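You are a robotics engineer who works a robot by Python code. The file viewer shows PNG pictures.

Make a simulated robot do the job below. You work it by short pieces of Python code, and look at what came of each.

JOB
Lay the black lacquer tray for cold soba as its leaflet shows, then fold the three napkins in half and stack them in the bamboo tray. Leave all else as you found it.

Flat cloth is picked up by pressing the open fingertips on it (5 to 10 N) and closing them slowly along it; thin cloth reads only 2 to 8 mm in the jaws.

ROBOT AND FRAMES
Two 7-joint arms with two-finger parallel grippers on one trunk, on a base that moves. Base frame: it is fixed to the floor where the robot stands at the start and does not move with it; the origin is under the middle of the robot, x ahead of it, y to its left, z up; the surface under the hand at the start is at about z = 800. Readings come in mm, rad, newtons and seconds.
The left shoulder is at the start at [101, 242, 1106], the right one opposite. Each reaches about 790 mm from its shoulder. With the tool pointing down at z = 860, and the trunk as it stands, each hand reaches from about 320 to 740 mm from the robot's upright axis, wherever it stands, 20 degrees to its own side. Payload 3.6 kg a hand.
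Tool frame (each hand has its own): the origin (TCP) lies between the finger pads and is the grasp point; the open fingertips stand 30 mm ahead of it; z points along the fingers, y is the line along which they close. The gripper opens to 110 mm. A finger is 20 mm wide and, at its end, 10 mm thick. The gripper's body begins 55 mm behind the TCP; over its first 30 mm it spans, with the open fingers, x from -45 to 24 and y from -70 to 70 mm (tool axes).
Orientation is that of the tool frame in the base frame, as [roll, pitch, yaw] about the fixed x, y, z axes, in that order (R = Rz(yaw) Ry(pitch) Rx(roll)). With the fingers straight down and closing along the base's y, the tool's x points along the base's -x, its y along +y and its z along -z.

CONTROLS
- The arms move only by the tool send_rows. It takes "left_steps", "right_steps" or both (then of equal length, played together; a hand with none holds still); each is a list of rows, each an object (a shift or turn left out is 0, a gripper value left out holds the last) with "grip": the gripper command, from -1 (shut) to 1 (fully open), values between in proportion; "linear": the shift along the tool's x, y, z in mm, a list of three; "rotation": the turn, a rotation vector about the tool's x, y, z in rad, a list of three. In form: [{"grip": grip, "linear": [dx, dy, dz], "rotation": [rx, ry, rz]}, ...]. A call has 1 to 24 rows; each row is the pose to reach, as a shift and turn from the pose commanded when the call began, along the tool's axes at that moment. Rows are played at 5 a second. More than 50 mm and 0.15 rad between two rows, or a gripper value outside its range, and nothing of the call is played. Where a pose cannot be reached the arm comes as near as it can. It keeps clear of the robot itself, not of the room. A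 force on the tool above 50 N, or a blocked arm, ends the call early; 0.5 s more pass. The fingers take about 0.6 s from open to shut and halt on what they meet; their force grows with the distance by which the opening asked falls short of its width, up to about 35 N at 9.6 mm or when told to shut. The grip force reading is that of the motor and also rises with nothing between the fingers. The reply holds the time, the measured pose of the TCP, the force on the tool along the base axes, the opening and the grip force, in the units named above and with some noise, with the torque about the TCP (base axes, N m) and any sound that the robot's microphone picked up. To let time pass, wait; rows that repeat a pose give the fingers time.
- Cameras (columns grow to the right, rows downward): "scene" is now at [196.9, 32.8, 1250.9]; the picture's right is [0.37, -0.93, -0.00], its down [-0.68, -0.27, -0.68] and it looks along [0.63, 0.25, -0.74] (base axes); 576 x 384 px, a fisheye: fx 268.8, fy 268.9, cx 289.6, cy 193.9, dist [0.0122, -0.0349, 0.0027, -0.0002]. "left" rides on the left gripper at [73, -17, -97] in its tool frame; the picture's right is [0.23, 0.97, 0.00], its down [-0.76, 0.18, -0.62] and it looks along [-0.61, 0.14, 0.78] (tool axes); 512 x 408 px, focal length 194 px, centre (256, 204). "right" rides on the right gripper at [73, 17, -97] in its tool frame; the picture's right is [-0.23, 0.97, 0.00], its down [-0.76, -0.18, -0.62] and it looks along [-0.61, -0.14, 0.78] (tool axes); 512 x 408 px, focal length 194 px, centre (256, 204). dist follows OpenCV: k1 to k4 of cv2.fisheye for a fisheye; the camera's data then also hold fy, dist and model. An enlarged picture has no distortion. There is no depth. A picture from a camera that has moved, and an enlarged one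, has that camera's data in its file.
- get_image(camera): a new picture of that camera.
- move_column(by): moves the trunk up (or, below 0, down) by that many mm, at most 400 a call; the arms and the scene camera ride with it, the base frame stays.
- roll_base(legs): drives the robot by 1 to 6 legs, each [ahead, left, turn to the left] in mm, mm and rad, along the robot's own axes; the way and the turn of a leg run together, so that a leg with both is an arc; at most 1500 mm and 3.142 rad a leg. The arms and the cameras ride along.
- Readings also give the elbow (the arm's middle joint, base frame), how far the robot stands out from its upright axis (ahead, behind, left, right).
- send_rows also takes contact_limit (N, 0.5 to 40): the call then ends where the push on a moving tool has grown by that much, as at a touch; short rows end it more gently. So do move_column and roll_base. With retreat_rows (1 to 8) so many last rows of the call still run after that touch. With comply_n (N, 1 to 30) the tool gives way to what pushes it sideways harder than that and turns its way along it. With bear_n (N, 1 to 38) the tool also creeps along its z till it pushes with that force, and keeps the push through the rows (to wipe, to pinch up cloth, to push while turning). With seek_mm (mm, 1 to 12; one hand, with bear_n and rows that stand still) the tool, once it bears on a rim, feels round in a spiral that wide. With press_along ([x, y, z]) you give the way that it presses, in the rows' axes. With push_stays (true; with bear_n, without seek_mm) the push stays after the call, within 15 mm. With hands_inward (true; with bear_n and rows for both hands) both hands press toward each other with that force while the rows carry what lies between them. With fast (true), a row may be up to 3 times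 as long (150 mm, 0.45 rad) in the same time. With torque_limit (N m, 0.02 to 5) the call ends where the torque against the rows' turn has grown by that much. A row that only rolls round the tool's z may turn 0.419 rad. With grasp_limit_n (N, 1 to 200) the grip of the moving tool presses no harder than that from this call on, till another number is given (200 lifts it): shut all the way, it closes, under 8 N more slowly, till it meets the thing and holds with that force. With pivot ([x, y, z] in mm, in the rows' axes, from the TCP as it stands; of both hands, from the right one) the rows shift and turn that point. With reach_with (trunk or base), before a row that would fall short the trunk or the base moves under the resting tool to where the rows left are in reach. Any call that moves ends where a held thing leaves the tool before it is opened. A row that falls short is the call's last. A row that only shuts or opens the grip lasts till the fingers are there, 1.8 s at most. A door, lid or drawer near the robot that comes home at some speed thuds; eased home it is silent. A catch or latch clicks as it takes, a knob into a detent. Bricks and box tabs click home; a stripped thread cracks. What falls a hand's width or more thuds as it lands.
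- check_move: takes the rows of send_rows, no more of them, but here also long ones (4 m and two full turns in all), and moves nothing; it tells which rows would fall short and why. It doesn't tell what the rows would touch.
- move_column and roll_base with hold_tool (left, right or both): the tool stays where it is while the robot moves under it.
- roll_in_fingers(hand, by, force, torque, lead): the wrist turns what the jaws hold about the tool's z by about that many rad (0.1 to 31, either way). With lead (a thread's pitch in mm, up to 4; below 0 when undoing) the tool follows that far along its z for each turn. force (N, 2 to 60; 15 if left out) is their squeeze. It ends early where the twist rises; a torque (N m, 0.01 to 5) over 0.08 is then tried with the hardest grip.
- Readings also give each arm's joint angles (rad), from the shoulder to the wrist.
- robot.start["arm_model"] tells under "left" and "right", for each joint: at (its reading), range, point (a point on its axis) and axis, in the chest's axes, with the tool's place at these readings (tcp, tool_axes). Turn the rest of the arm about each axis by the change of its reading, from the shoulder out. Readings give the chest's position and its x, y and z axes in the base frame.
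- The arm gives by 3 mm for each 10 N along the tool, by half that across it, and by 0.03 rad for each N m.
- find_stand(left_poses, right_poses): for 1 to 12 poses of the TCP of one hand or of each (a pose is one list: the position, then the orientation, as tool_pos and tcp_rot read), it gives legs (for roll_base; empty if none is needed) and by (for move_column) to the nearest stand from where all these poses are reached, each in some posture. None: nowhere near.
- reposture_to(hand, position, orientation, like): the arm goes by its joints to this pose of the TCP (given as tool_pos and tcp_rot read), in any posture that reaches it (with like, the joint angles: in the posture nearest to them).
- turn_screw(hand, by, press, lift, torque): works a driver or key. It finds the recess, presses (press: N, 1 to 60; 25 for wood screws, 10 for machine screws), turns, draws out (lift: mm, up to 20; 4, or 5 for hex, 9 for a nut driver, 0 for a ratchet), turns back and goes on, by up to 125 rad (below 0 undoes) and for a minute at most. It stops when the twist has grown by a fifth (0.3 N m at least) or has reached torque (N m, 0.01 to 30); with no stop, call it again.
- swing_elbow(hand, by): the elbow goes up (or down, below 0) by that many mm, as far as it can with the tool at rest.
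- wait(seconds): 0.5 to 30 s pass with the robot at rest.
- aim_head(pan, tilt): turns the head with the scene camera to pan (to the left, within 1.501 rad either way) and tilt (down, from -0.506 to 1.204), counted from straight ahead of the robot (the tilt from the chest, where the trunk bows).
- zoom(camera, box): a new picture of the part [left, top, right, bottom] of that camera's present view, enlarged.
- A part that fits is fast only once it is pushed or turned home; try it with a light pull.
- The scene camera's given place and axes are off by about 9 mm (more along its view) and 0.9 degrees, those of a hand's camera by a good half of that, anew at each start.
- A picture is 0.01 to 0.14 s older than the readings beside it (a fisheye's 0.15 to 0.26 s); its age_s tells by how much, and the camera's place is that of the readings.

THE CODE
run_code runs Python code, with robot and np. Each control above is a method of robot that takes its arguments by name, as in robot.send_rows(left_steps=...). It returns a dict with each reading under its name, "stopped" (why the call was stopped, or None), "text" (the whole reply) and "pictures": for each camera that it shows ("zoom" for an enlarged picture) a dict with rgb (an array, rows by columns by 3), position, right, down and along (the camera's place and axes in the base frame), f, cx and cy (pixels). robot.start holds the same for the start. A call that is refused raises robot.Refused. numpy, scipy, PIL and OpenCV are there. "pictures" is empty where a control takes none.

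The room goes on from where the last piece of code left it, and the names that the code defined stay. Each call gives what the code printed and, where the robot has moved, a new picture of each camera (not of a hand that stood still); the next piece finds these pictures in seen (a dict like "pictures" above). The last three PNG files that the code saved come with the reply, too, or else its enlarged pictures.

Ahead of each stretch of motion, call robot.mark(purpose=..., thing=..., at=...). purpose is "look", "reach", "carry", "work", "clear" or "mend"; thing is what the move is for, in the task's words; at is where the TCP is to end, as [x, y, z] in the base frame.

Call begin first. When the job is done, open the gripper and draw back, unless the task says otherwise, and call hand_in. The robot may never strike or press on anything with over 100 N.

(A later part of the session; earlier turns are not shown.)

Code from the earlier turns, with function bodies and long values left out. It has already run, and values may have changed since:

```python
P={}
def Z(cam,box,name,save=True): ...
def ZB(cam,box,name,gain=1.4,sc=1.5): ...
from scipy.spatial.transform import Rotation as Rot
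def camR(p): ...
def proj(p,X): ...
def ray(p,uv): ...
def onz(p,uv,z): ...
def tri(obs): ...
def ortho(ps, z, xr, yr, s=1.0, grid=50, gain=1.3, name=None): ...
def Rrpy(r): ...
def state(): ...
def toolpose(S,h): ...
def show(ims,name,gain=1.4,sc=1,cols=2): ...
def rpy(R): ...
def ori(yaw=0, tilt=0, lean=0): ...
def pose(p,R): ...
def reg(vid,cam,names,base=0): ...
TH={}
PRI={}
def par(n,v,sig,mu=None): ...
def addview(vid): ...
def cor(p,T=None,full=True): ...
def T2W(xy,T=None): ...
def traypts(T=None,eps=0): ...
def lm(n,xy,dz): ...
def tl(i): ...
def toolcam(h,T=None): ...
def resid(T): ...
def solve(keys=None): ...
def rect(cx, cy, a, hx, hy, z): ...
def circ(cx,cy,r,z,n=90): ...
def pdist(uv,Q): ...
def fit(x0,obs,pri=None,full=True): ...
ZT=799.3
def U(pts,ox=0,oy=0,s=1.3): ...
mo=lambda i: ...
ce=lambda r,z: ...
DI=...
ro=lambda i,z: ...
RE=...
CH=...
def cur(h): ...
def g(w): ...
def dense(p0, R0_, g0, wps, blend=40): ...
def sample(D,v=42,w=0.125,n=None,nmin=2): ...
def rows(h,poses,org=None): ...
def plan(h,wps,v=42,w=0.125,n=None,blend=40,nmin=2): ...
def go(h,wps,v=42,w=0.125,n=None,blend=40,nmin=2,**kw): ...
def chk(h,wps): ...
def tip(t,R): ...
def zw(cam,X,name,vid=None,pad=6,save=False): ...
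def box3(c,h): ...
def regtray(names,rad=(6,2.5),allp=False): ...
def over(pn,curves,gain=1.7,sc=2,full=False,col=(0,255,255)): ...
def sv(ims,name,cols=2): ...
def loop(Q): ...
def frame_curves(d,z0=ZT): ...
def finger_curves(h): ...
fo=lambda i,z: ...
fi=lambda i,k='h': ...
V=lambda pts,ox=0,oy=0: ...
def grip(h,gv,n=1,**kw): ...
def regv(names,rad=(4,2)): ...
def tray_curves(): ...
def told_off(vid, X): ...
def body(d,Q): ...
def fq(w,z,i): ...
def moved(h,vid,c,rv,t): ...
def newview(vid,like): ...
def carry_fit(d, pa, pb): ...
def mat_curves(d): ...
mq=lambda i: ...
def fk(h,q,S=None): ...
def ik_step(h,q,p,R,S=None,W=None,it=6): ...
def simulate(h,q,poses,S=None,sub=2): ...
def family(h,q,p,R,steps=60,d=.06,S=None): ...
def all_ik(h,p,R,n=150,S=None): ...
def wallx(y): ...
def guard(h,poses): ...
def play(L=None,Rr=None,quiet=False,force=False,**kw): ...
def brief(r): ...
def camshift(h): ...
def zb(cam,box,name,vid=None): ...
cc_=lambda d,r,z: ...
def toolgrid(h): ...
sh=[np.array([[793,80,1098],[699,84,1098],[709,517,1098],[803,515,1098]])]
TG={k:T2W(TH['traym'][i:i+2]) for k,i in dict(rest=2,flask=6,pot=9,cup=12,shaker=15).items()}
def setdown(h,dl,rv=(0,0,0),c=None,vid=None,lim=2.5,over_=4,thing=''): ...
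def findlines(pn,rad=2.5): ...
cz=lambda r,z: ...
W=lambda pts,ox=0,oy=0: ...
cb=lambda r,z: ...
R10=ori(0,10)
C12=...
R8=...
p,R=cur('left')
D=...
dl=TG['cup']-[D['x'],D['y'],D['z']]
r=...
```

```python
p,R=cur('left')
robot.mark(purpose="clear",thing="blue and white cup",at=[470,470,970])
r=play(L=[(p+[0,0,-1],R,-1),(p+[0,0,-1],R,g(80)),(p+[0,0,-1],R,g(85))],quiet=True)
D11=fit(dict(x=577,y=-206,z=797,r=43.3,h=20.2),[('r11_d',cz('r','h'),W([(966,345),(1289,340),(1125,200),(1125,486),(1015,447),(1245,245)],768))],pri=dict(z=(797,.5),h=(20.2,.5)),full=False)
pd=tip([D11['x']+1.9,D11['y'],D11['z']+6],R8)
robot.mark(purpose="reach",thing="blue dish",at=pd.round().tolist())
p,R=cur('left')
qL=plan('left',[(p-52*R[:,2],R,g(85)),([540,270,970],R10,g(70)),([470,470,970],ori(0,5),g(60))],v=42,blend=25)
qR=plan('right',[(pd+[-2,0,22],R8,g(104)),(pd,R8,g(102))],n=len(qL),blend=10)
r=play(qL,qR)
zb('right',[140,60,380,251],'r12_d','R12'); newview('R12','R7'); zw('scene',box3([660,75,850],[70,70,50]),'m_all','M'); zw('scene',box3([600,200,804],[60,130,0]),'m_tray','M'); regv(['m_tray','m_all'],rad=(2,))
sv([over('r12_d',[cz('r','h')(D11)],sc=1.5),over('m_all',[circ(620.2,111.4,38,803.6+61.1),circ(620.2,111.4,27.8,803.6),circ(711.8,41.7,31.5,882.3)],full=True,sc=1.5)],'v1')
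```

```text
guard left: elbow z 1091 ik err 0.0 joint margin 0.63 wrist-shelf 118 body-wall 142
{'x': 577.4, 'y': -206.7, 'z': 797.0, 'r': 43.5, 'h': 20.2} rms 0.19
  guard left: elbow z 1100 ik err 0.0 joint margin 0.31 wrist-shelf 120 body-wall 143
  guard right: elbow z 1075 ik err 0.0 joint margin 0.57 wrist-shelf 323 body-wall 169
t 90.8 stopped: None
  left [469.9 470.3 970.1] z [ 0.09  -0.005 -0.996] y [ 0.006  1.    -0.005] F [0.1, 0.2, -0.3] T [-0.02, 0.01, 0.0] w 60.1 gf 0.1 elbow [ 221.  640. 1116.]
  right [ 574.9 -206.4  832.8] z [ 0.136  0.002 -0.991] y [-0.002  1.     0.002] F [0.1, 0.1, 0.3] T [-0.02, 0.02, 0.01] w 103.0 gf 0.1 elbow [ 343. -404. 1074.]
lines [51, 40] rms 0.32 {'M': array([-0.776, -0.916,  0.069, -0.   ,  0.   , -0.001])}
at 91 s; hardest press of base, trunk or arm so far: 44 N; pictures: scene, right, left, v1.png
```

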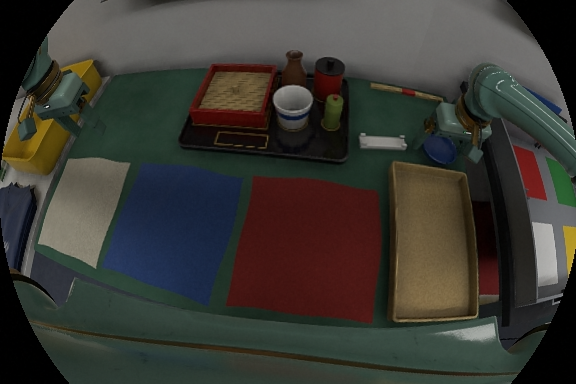

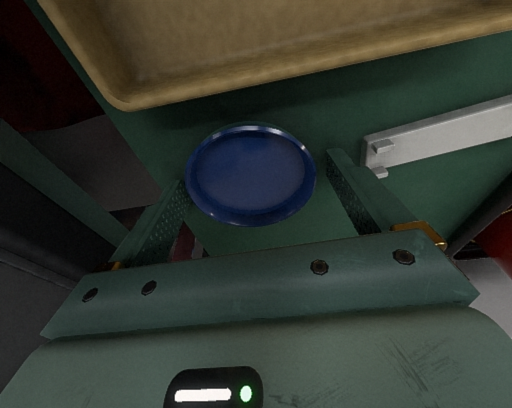

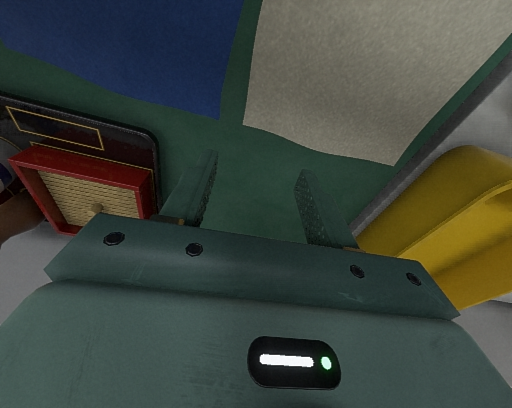

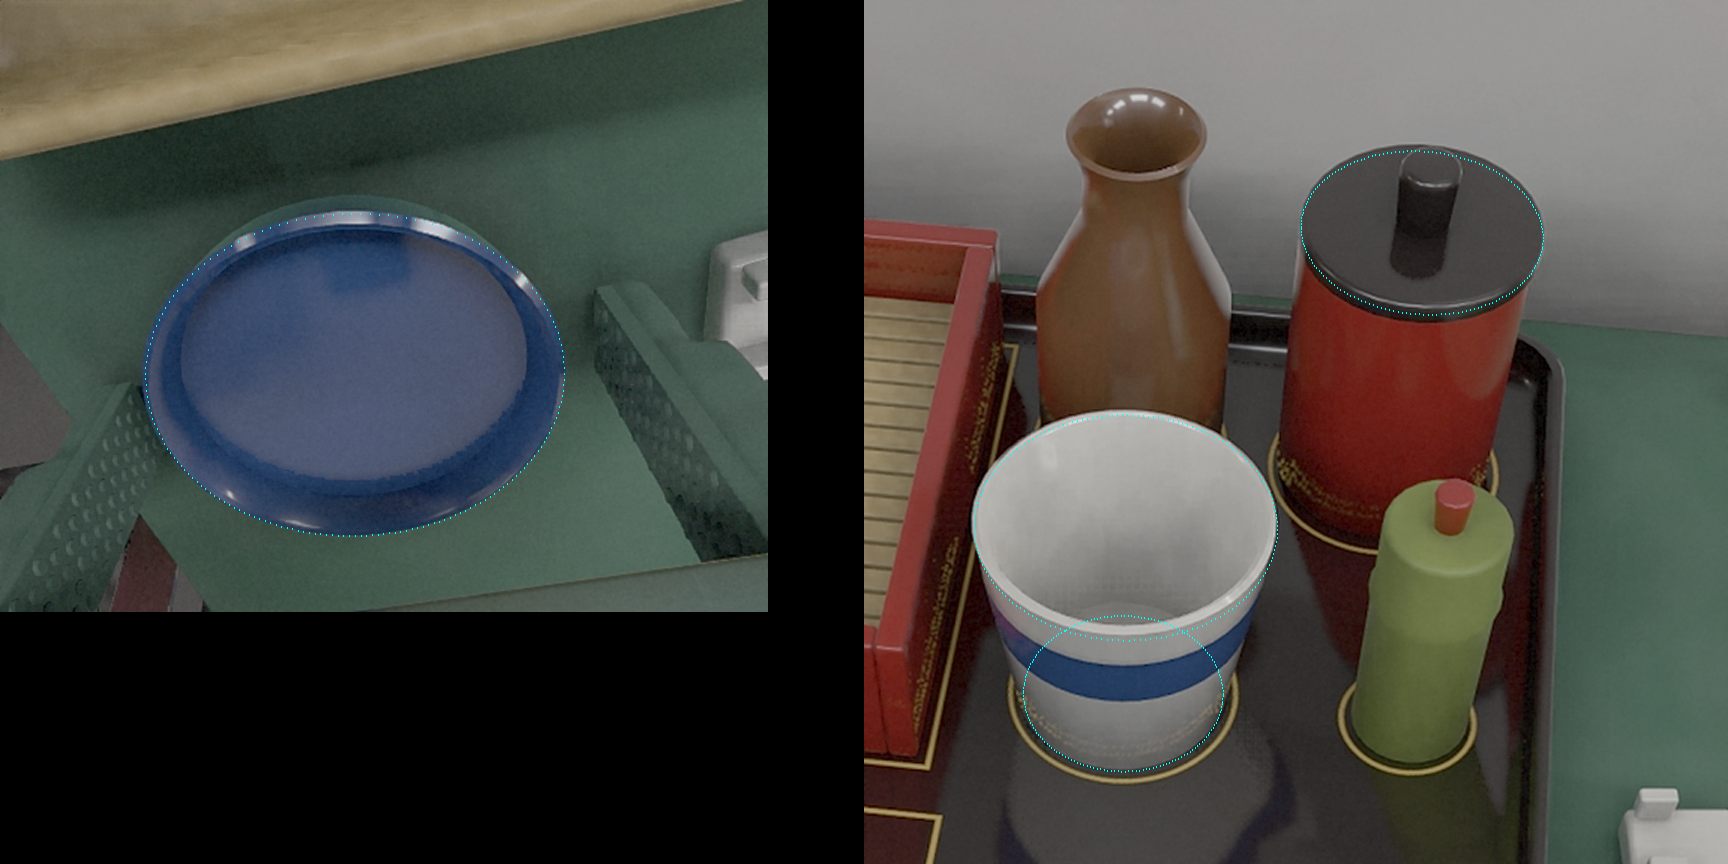

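```python
r=grip('right',-1,grasp_limit_n=16)
p,R=cur('right')
if r['right_gripper_width']>78:
    Rd=Rot.from_euler('z',35,degrees=True).as_matrix()@R
    robot.mark(purpose="carry",thing="blue dish",at=[616,108,895])
    r=go('right',[(p+[0,10,108],R),([612,100,940],Rd),([615.8,108.3,913],Rd)],v=36,blend=28)
    zb('right',[140,60,380,251],'r13_d','R13'); zb('right',[0,0,300,239],'r13_c','R13'); zb('right',[212,0,512,239],'r13_e','R13'); newview('R13','R10'); PRI['v_R13']=(TH['v_R10'].copy(),np.array([2,2,2,.006,.006,.006])); regv(['r13_c','r13_e','r13_d'],rad=(4,3,2)); print(told_off('R13',cur('right')[0]))
    zw('scene',box3([620,111,865],[55,55,45]),'n_d','M')
    o=told_off('R12',np.array([577,-206,800.]))
    D=carry_fit(dict(x=D11['x']+o[0],y=D11['y']+o[1],z=797+o[2],rx=0,ry=0,a=0),'r12_d','r13_d'); print(D)
    cvs=[body(D,circ(0,0,43.5,20.2)),circ(620.3,111.5,38,865.5)]
    sv([over('r13_d',tray_curves()+cvs,full=True,sc=1.5),over('n_d',cvs,full=True,sc=1.5)],'v1')
```

```text
t 92.3 stopped: None
  left [470.1 470.1 969.9] z [ 0.091 -0.002 -0.996] y [ 0.004  1.    -0.002] F [0.1, 0.0, -0.4] T [0.0, 0.01, 0.01] w 60.1 gf 0.2 elbow [ 222.  639. 1116.]
  right [ 574.6 -206.5  833.2] z [ 0.14   0.002 -0.99 ] y [-0.002  1.     0.002] F [-1.1, 0.1, 1.1] T [-0.03, 0.06, 0.0] w 85.8 gf 14.2 elbow [ 343. -404. 1074.]
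  guard right: elbow z 1080 ik err 0.0 joint margin 0.55 wrist-shelf 105 body-wall 106
t 95.7 stopped: None
  left [470.  470.3 970.1] z [ 0.091 -0.002 -0.996] y [ 0.004  1.    -0.002] F [-0.1, 0.1, -0.2] T [-0.01, -0.01, 0.0] w 60.1 gf 0.0 elbow [ 221.  640. 1116.]
  right [617.  108.6 911.9] z [ 0.11   0.079 -0.991] y [-0.573  0.82   0.002] F [0.0, 0.0, -0.9] T [-0.01, 0.0, 0.01] w 85.8 gf 13.7 elbow [ 473. -169. 1099.]
lines [18, 42, 39] rms 0.31 {'R13': array([-0.51 ,  0.244,  1.479,  0.002, -0.002, -0.003])}
[1.591 1.7   1.734]
{'x': np.float64(621.078436546475), 'y': np.float64(112.29931795896128), 'z': np.float64(878.2126936384471), 'rx': np.float64(-0.7087189497407276), 'ry': np.float64(-0.22692256091461083), 'a': np.float64(0.6061621317198935)}
at 96 s; hardest press of base, trunk or arm so far: 44 N; pictures: scene, right, v1.png
```

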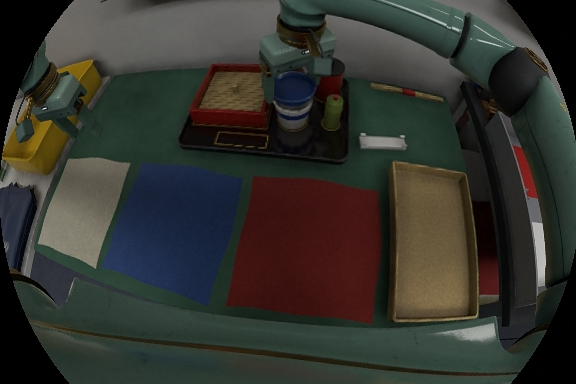

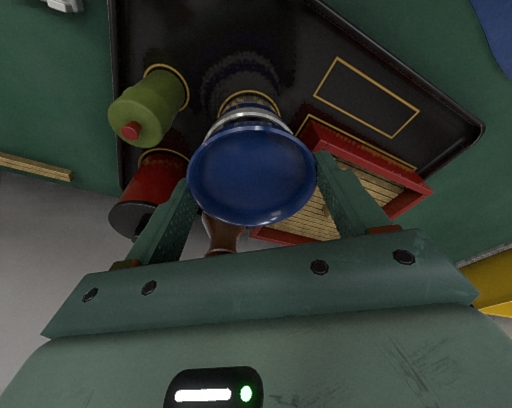

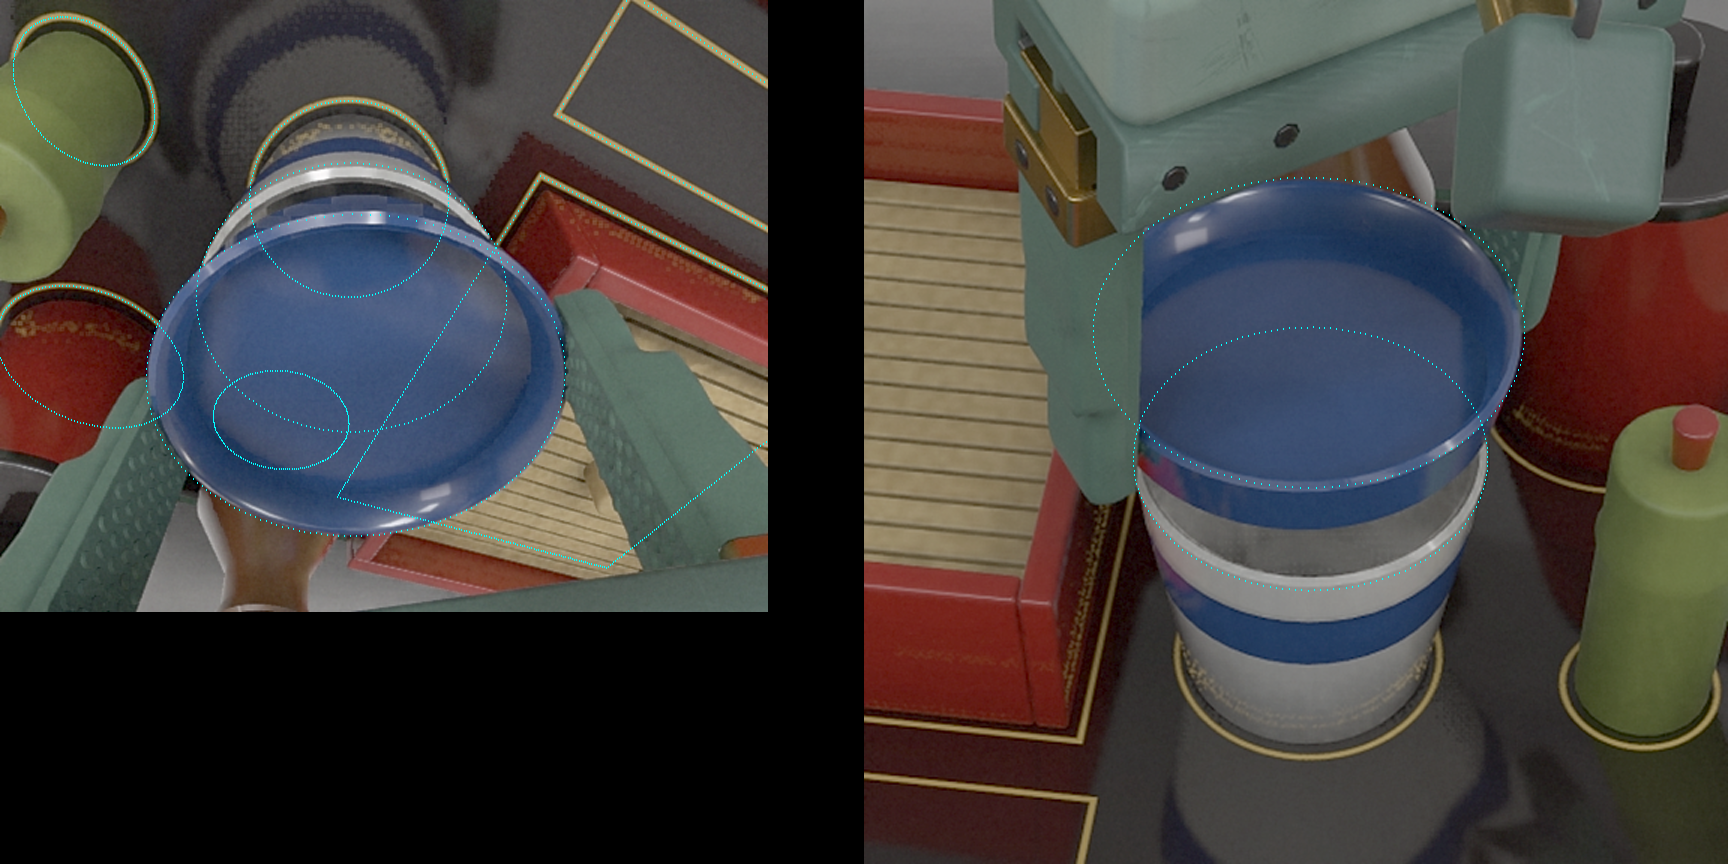

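```python
r=setdown('right',np.array([-0.5,-0.8,-17]),thing="blue dish",lim=3,over_=6)
zw('scene',box3([620,111,865],[55,55,45]),'o_d','M'); zw('left',box3([620,111,865],[55,55,45]),'l15_d','L15')
zb('right',[140,60,380,251],'r14_d','R14')
sv([over('r14_d',[],sc=1.5),over('o_d',[circ(620.3,111.5,38,865.5)],full=True,sc=1.5)],'v1')
```

```text
aim [616.5 107.8 894.9]
  guard right: elbow z 1083 ik err 0.0 joint margin 0.55 wrist-shelf 104 body-wall 106
t 97.8 stopped: stopped in row 8 (right hand): the force on the tool changed by as much as was asked; the commanded pose now lies on the row's line, as far along as the tool got
  left [469.9 470.3 970.1] z [ 0.089 -0.002 -0.996] y [ 0.004  1.    -0.002] F [0.1, 0.2, -0.4] T [-0.02, 0.01, 0.01] w 60.1 gf 0.1 elbow [ 221.  640. 1116.]
  right [616.6 108.1 893.4] z [ 0.11   0.079 -0.991] y [-0.573  0.82   0.002] F [0.1, 0.1, -0.4] T [0.0, 0.01, 0.0] w 85.8 gf 13.5 elbow [ 473. -169. 1087.]
at 98 s; hardest press of base, trunk or arm so far: 44 N; pictures: scene, right, v1.png
```

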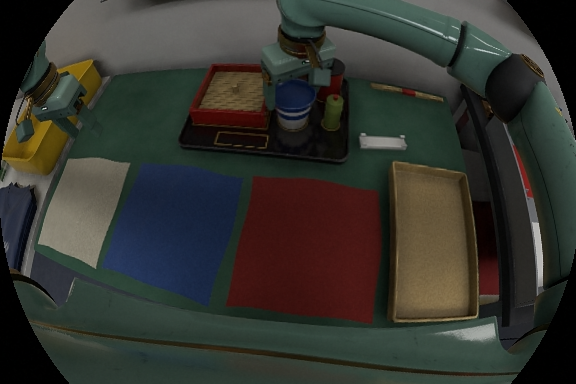

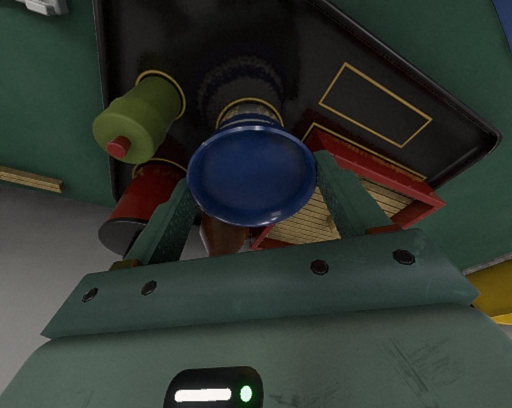

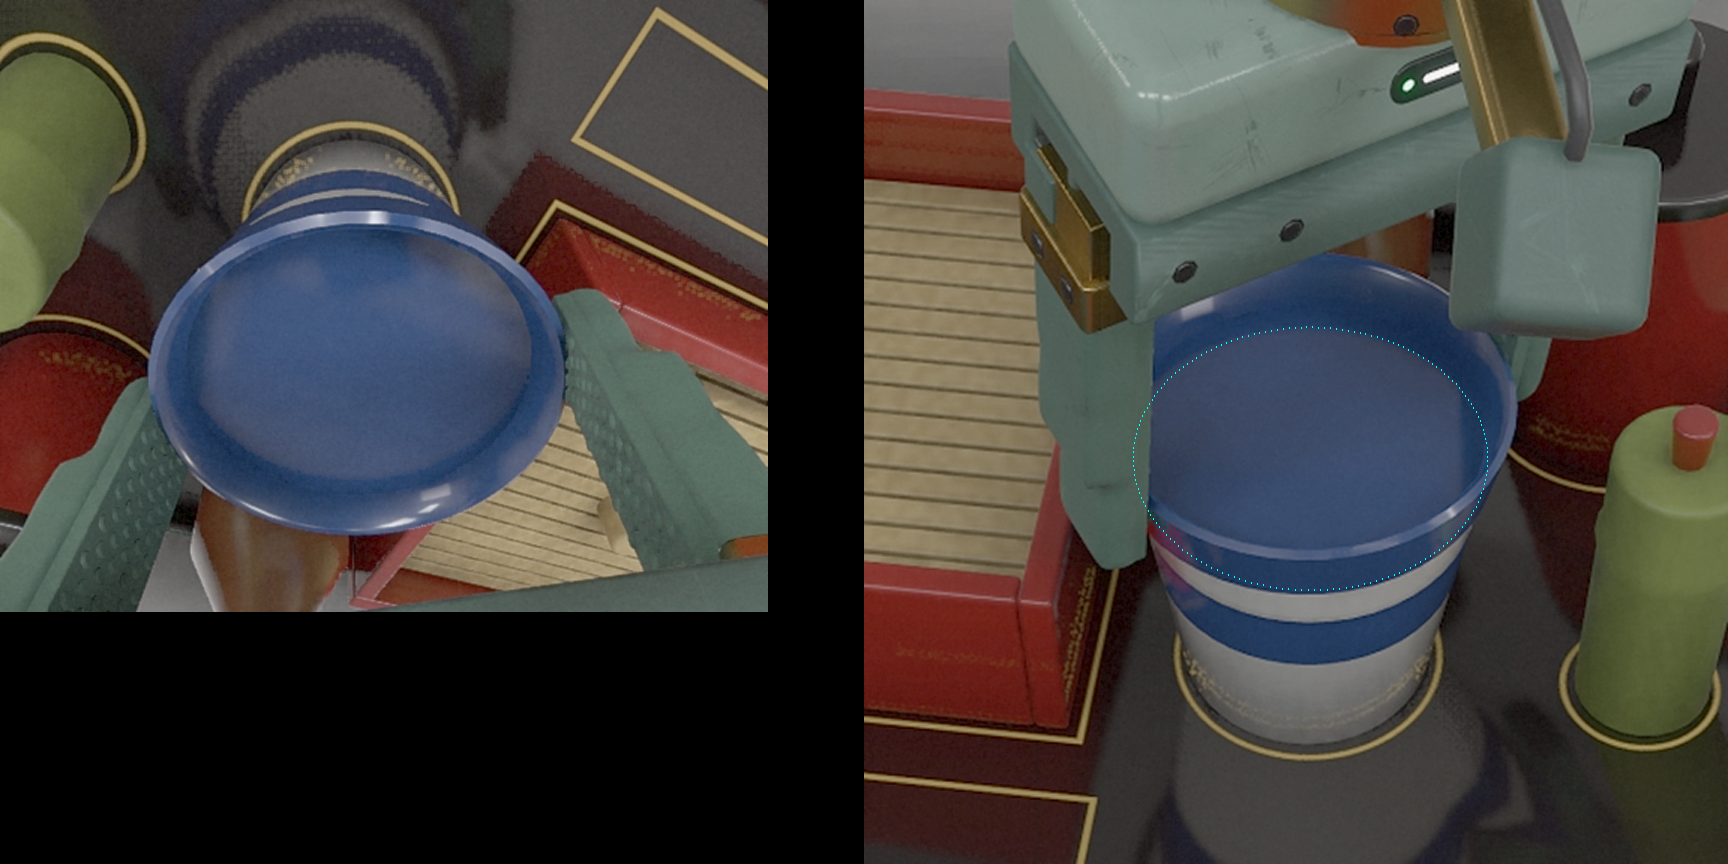

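```python
p,R=cur('right')
robot.mark(purpose="clear",thing="blue dish",at=(p-45*R[:,2]).round().tolist())
r=play(Rr=[(p+[0,0,-.5],R,-1),(p+[0,0,-.5],R,g(91)),(p+[0,0,-.5],R,g(97))],quiet=True)
Rre=ori(np.degrees(RE['a']),5); pr=tip(np.array([579.4,-76.2,799.3+3])-[2.6,1.3,2.2],Rre)
robot.mark(purpose="reach",thing="chopstick rest",at=pr.round().tolist())
p,R=cur('right')
r=go('right',[(p-52*R[:,2],R,g(99)),(pr+[0,10,105],Rre,1),(pr+[-3,0,32],Rre,1)],v=38,blend=28)
zb('right',[140,40,380,231],'r15_r','R15'); zb('right',[270,0,512,193],'r15_c','R15'); newview('R15','R10'); PRI['v_R15']=(TH['v_R10'].copy(),np.array([1,1,1,.003,.003,.003])); regv(['r15_c'],rad=(3,2)); print(told_off('R15',cur('right')[0]))
sv([over('r15_r',[loop(rect(RE['x'],RE['y'],RE['a'],RE['wx'],RE['wy'],ZT+z)) for z in (0,RE['h'])],full=True)],'v1')
```

```text
guard right: elbow z 1087 ik err 0.0 joint margin 0.55 wrist-shelf 104 body-wall 106
  guard right: elbow z 1090 ik err 0.0 joint margin 0.56 wrist-shelf 105 body-wall 107
t 101.3 stopped: None
  left [470.  470.2 970.1] z [ 0.091 -0.002 -0.996] y [ 0.004  1.    -0.002] F [0.1, 0.2, -0.3] T [-0.01, 0.0, 0.01] w 60.1 gf 0.1 elbow [ 221.  639. 1116.]
  right [571.2 -78.3 862. ] z [ 0.092  0.013 -0.996] y [-0.098  0.995  0.004] F [0.0, 0.0, 0.2] T [-0.01, 0.01, 0.01] w 107.6 gf 0.1 elbow [ 416. -332. 1092.]
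lines [11] rms 0.31 {'R15': array([ 0.656, -0.012,  1.568,  0.002, -0.002, -0.003])}
[2.723 1.369 1.702]
at 101 s; hardest press of base, trunk or arm so far: 44 N; pictures: scene, right, v1.png
```

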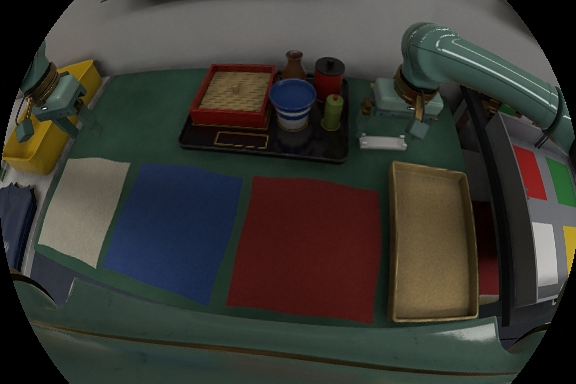

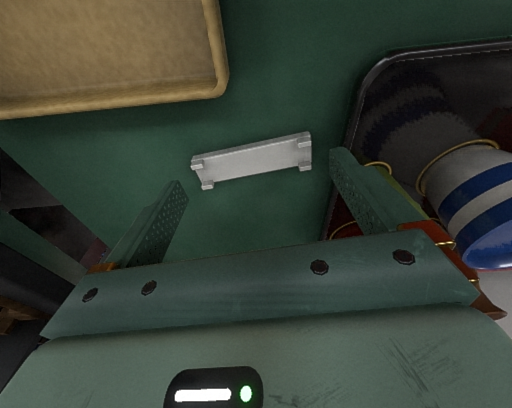

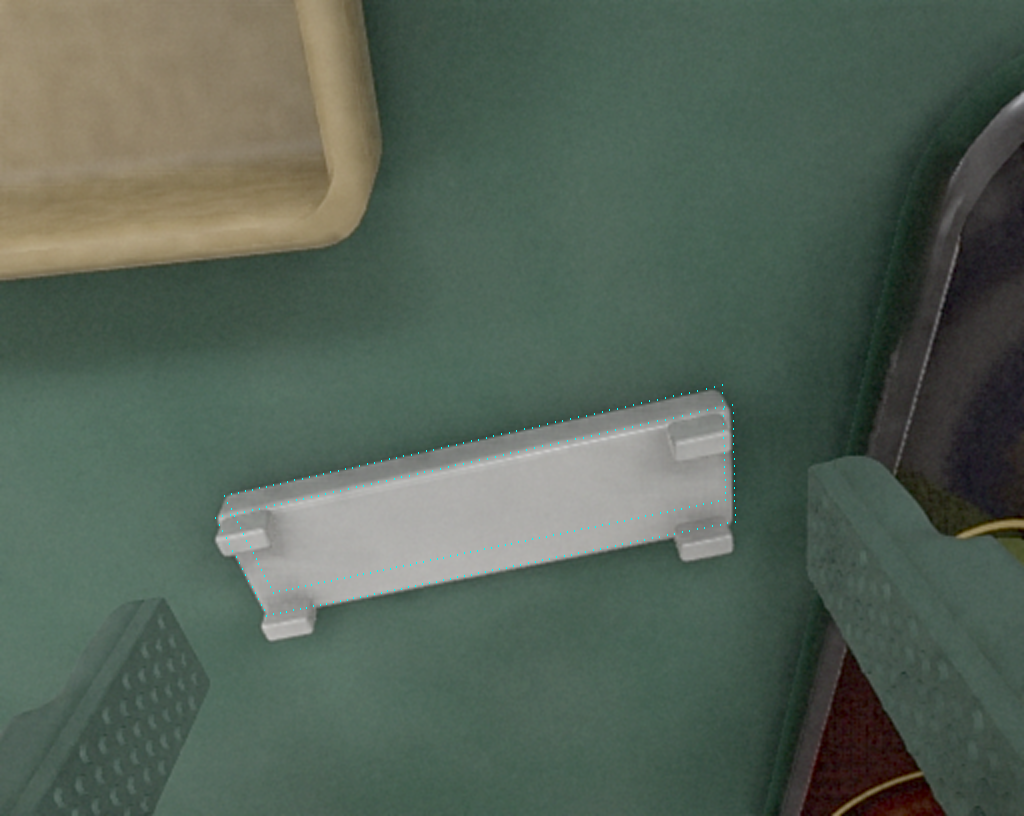

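```python
rq=lambda z,i:(lambda d:rect(d['x'],d['y'],d['a'],d['wx'],d['wy'],d['z']+d.get(z,z))[i])
R15=fit(dict(x=577,y=-77.5,a=.09,z=797.5,wx=12.5,wy=50,h=9,hp=16),[('r15_r',rq('hp',3),V((732,428))),('r15_r',rq('hp',0),V((734,553))),('r15_r',rq('hp',1),V((266,641))),('r15_r',rq('hp',2),V((215,537))),('r15_r',rq(0,[2,3]),V([(400,455),(600,413)])),('r15_r',rq('h',[2,3]),V([(450,466)])),('r15_r',rq('h',[0,1]),V([(500,573),(350,602),(660,541)])),('r15_r',rq('h',[0,3]),V([(731,490)])),('r15_r',rq('h',[1,2]),V([(250,585)]))],pri=dict(z=(797.5,.4)),full=False)
Rre=ori(np.degrees(R15['a']),5); pr=tip([R15['x']+.6,R15['y'],R15['z']+3.6],Rre)
robot.mark(purpose="reach",thing="chopstick rest",at=pr.round().tolist())
r=play(Rr=[(pr+[0,0,z],Rre,1) for z in (26,20,15,10,5,1.5,0)],contact_limit=4)
zb('right',[140,60,380,251],'r16_r','R16'); newview('R16','R15')
sv([over('r16_r',[loop(rq(z,slice(0,4))(R15)) for z in (0,'h','hp')]+finger_curves('right'),sc=1.5)],'v1')
```

```text
{'x': 577.0, 'y': -78.1, 'a': 0.09, 'z': 797.5, 'wx': 12.9, 'wy': 48.6, 'h': 9.0, 'hp': 16.6} rms 1.08
  guard right: elbow z 1074 ik err 0.0 joint margin 0.67 wrist-shelf 213 body-wall 164
t 103.1 stopped: None
  left [469.9 470.2 970.1] z [ 0.091 -0.002 -0.996] y [ 0.004  1.    -0.002] F [0.0, 0.2, -0.3] T [-0.02, -0.01, 0.0] w 60.1 gf 0.0 elbow [ 221.  640. 1116.]
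  right [575.  -77.7 830.9] z [ 0.084  0.002 -0.996] y [-0.09   0.996 -0.006] F [0.4, -0.1, 0.1] T [0.02, 0.05, 0.01] w 107.6 gf 0.0 elbow [ 419. -326. 1075.]
at 103 s; hardest press of base, trunk or arm so far: 44 N; pictures: scene, right, v1.png
```

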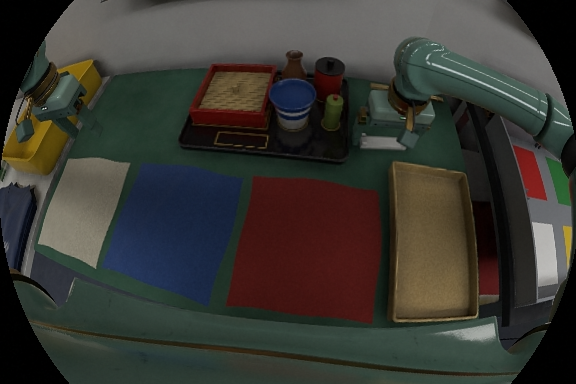

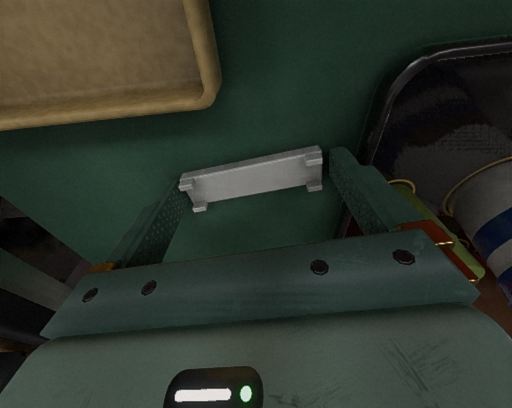

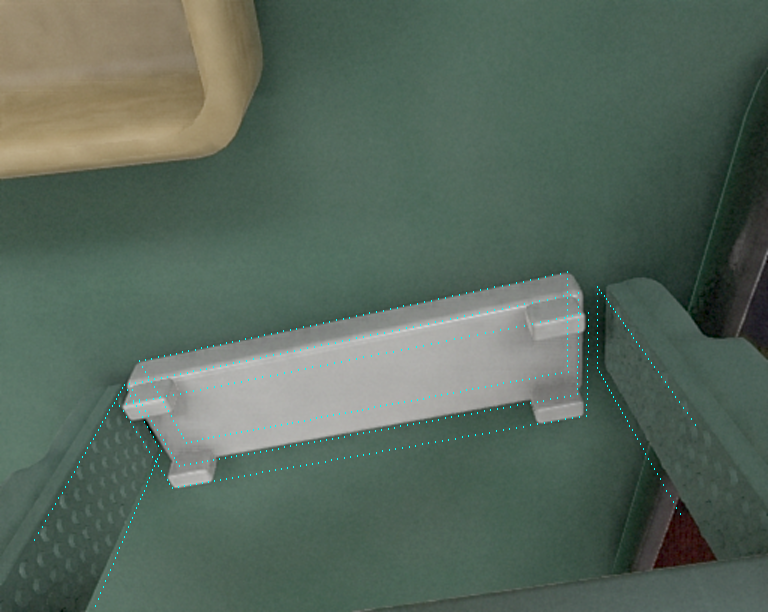

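```python
r=grip('right',-1,grasp_limit_n=16)
p,R=cur('right')
if r['right_gripper_width']>90:
    Rp=Rot.from_euler('z',-0.13).as_matrix()@R
    robot.mark(purpose="carry",thing="chopstick rest",at=[556,208,836])
    r=go('right',[(p+[-12,0,42],R),([546,20,874],R),([549,200,872],Rp),([555.8,208.4,847],Rp)],v=34,blend=22)
    zb('right',[140,60,380,251],'r17_r','R17'); zb('right',[0,20,300,259],'r17_c','R17'); zb('right',[212,20,512,259],'r17_e','R17'); newview('R17','R13'); PRI['v_R17']=(TH['v_R13'].copy(),np.array([2,2,2,.006,.006,.006])); regv(['r17_c','r17_e','r17_r'],rad=(4,3,2)); print(told_off('R17',cur('right')[0]))
    o=told_off('R16',np.array([577,-78,800.]))
    D=carry_fit(dict(R15,x=R15['x']+o[0],y=R15['y']+o[1],z=R15['z']+o[2],rx=0,ry=0),'r16_r','r17_r'); print(D)
    cvs=[body(D,loop(rect(0,0,0,12.9,48.6,z))) for z in (0,9,16.6)]
    sv([over('r17_r',tray_curves()+cvs,full=True)],'v1')
```

```text
t 104.0 stopped: None
  left [470.  470.2 970. ] z [ 0.089 -0.002 -0.996] y [ 0.004  1.    -0.002] F [0.0, 0.2, -0.3] T [-0.02, -0.01, 0.0] w 60.1 gf 0.1 elbow [ 221.  640. 1116.]
  right [575.4 -77.7 831.1] z [ 0.082  0.002 -0.997] y [-0.09   0.996 -0.006] F [0.3, -0.2, 0.1] T [0.02, 0.05, 0.01] w 99.5 gf 12.9 elbow [ 419. -326. 1075.]
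  guard right: elbow z 1082 ik err 0.0 joint margin 0.21 wrist-shelf 169 body-wall 167
t 106.8 stopped: None
  left [470.  470.3 970.1] z [ 0.091 -0.002 -0.996] y [ 0.004  1.    -0.002] F [0.0, 0.0, -0.1] T [0.0, 0.01, 0.0] w 60.1 gf 0.1 elbow [ 221.  639. 1116.]
  right [556.1 208.9 847.9] z [ 0.083 -0.007 -0.997] y [ 0.04   0.999 -0.004] F [0.2, 0.0, -0.7] T [-0.01, 0.03, 0.0] w 99.5 gf 17.2 elbow [ 461.  -65. 1085.]
lines [16, 15, 17] rms 0.31 {'R17': array([-0.772,  0.892,  1.588,  0.003,  0.001, -0.003])}
[0.801 2.408 1.412]
{'x': np.float64(558.7961446915322), 'y': np.float64(210.44523586187776), 'a': np.float64(-0.04044154609062504), 'z': np.float64(815.6196350692253), 'wx': 12.942678667404781, 'wy': 48.59399878575996, 'h': 8.960080041769643, 'hp': 16.561056908376457, 'rx': np.float64(3.0842972690229216), 'ry': np.float64(2.9878762403072745)}
at 107 s; hardest press of base, trunk or arm so far: 44 N; pictures: scene, right, v1.png
```

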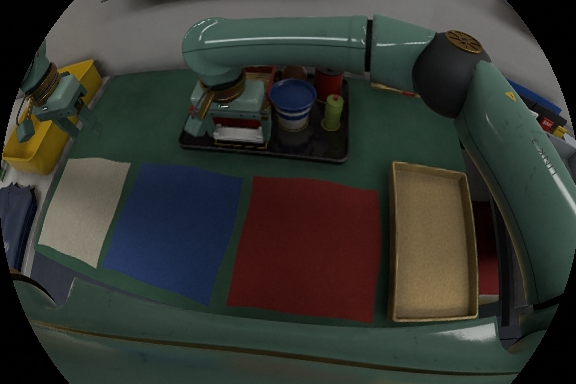

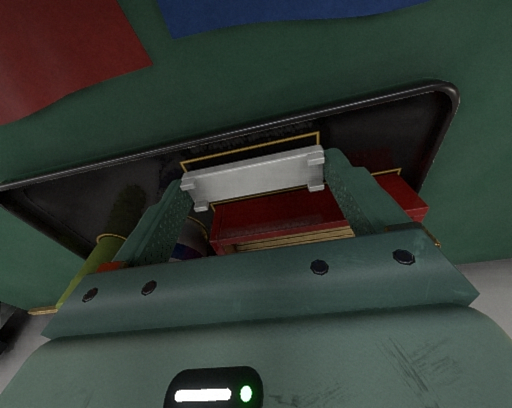

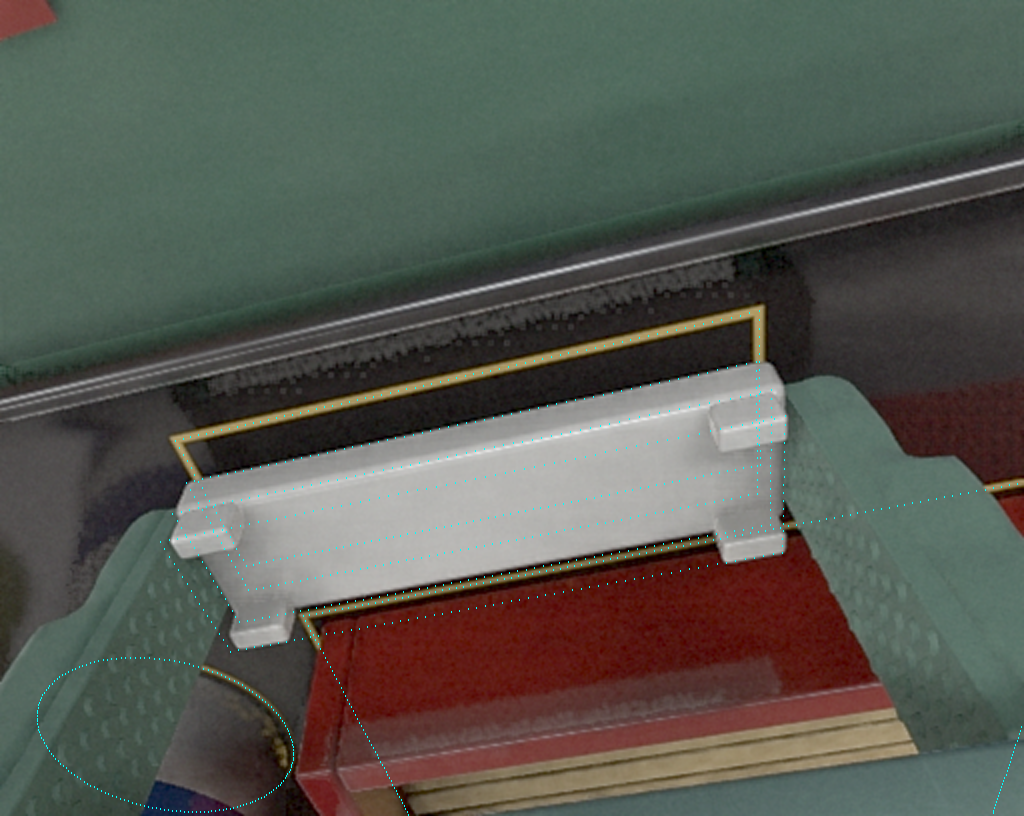

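```python
r=setdown('right',np.array([0.2,-1.2,-12]),thing="chopstick rest",lim=2.5)
zb('scene',[200,0,400,60],'p_shelf','M'); zw('scene',box3([755,-162,803],[25,115,5]),'p_ch','M')
p=cor(P['p_shelf']); print(proj(p,np.array([793,80,1101.])),p['f'])
sv([over('p_shelf',sh,full=True,sc=2)],'v1')
sv([over('p_ch',[loop(rect(CH['x'],CH['y'],CH['a'],CH['wx'],CH['wy'],ZT+z)) for z in (0,7)],full=True,sc=2)],'v2')
```

```text
aim [556.3 207.7 835.9]
  guard right: elbow z 1074 ik err 0.0 joint margin 0.21 wrist-shelf 171 body-wall 200
t 108.3 stopped: stopped in row 5 (right hand): the force on the tool changed by as much as was asked; the commanded pose now lies on the row's line, as far along as the tool got
  left [470.  470.4 970. ] z [ 0.089 -0.002 -0.996] y [ 0.004  1.    -0.002] F [0.1, 0.1, -0.2] T [-0.01, 0.01, 0.0] w 60.1 gf 0.2 elbow [ 221.  639. 1116.]
  right [556.4 207.6 836.8] z [ 0.083 -0.007 -0.997] y [ 0.04   0.999 -0.004] F [0.3, -0.3, -0.5] T [0.03, 0.04, 0.01] w 99.5 gf 17.0 elbow [ 460.  -65. 1078.]
[343.18    3.665] 588.0
at 108 s; hardest press of base, trunk or arm so far: 44 N; pictures: scene, right, v1.png, v2.png
```

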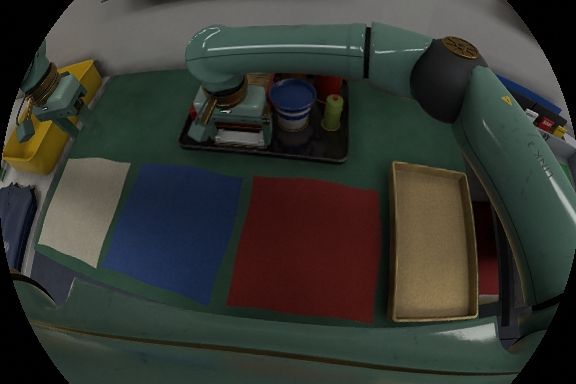

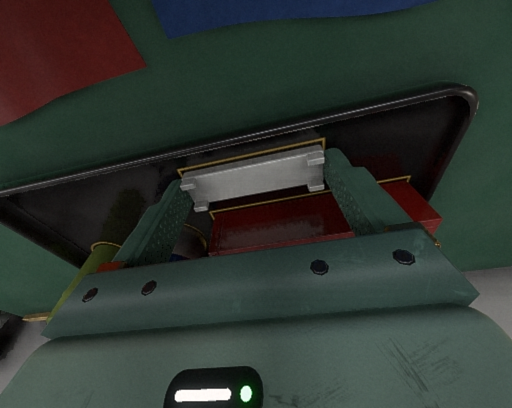

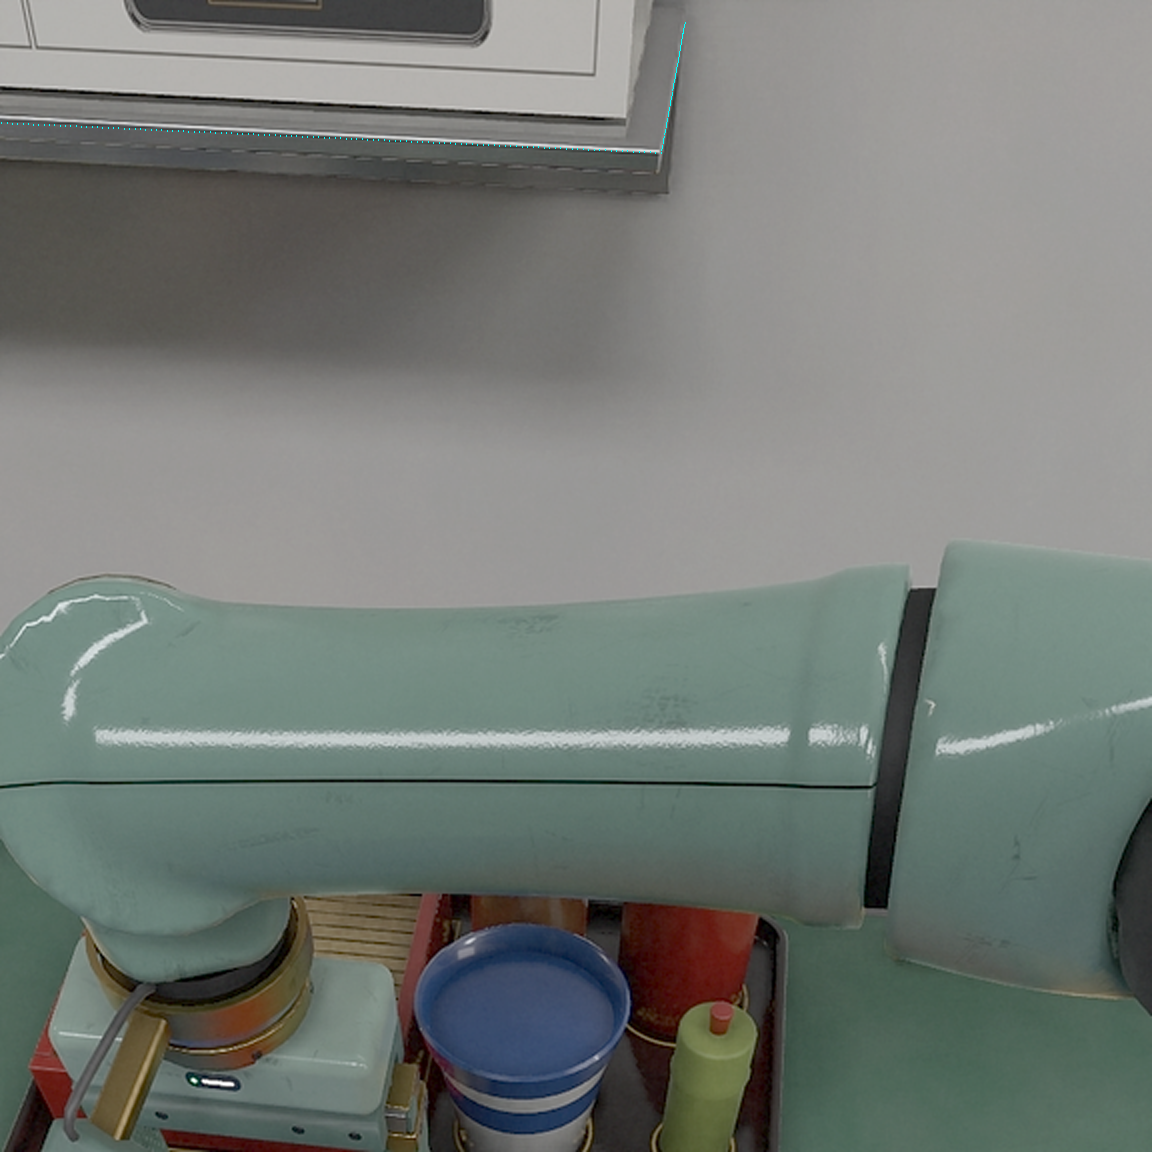

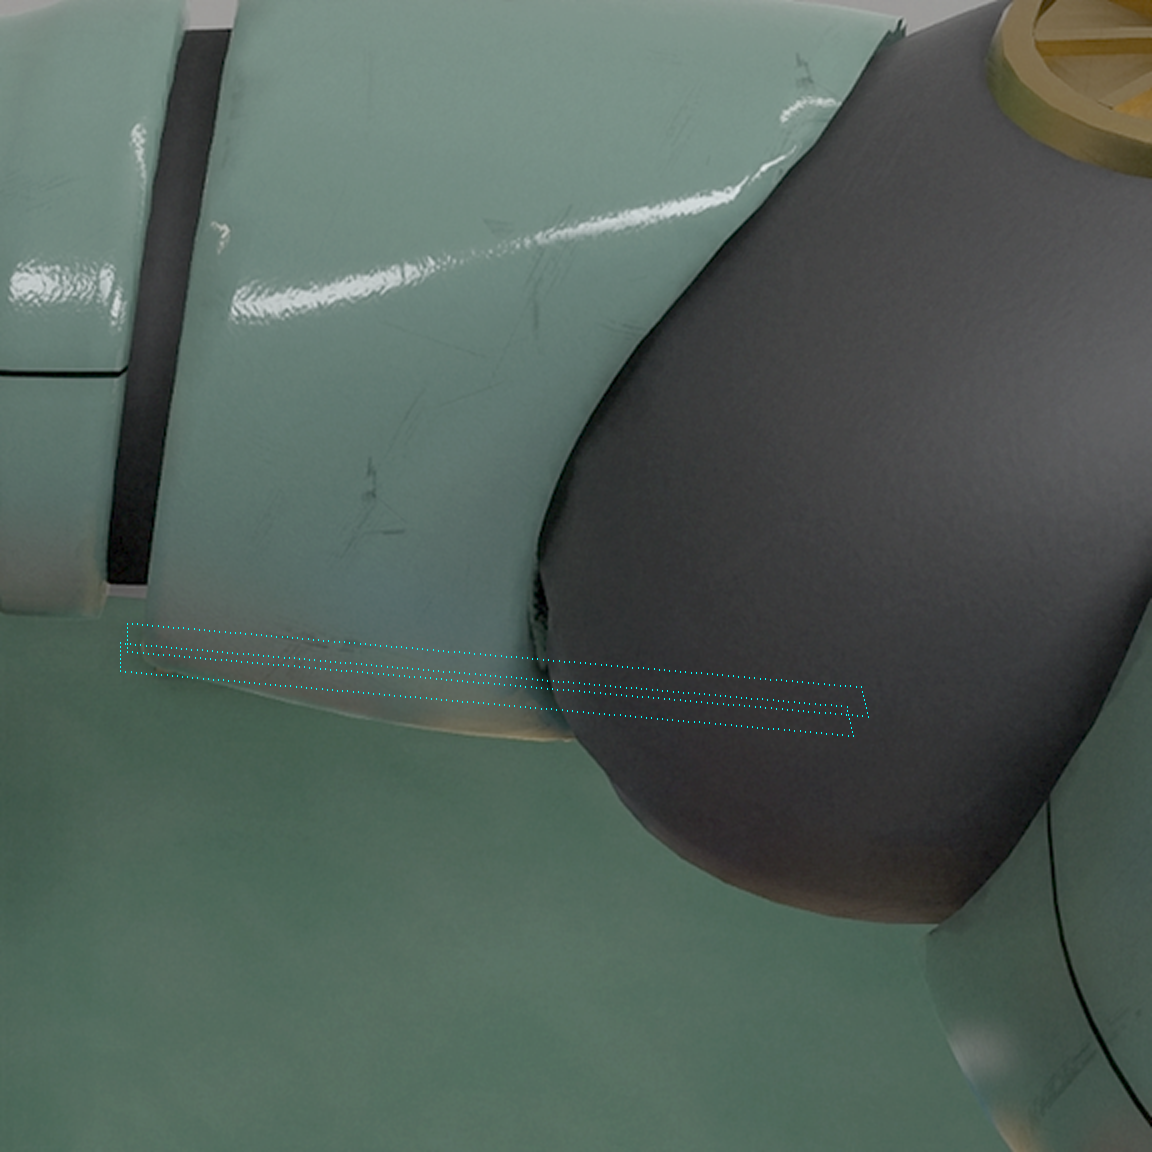

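```python
s=1.3
print('bracket',tri([(cor(P['p_shelf']),(334,96)),(cor(P['b_shelfR']),((1097-749)/s,310/s)),(cor(P['z1']),(689/s,(1260-749)/s))]))
print('RF',tri([(cor(P['p_shelf']),(331,76.5)),(cor(P['b_shelfR']),((1052-749)/s,322/s)),(cor(P['z1']),(668/s,(1245-749)/s))]))
print('RB',tri([(cor(P['p_shelf']),(343,5)),(cor(P['b_shelfR']),((1102-749)/s,208/s)),(cor(P['z1']),(703/s,(1194-749)/s))]))
CH=fit(CH,[('a_dish',ro(2,0),U((1238,165),749)),('a_dish',ro(2,1),U((1244,153),749)),('a_dish',ro(1,1),U((1241,138),749)),('r2_b',ro(2,0),V((65,699))),('r2_b',ro(2,1),V((60,717))),('r2_b',ro(1,1),V((83,742))),('r5_b',ro(2,0),V((38,572))),('r5_b',ro(2,1),V((35,593))),('r5_b',ro(1,1),V((66,617))),('r5_b',ro(3,0),V((773,434))),('r5_b',ro(3,1),V((782,454))),('r6_b',ro(3,0),V((114,611))),('r6_b',ro(3,1),V((117,630))),('r6_b',ro(0,1),V((137,656))),('l10_c',ro(3,0),V((229,276))),('l10_c',ro(0,1),V((227,329)))])
e1=onz(cor(P['r1_lid']),U((749,1186),749,749),ZT);e2=onz(cor(P['r1_lid']),U((1415,1093),749,749),ZT); print('table far edge',e1,e2)
sv([over('r5_b',[loop(rect(CH['x'],CH['y'],CH['a'],CH['wx'],CH['wy'],ZT+z)) for z in (0,CH['h'])],full=True,sc=2)],'v1')
```

```text
bracket (array([ 801.806,   80.856, 1058.782]), [0.2, 0.2, 0.4])
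RF (array([ 698.749,   84.245, 1098.33 ]), [0.5, 0.5, 0.1])
RB (array([ 796.78 ,   80.131, 1099.971]), [0.4, 0.1, 0.3])
{'x': 753.8, 'y': -166.9, 'a': -0.039, 'wx': 6.5, 'wy': 100.3, 'h': 7.1} rms 1.11
table far edge [797.769 296.944 799.3  ] [806.739 514.935 799.3  ]
at 108 s; hardest press of base, trunk or arm so far: 44 N; pictures: v1.png
```

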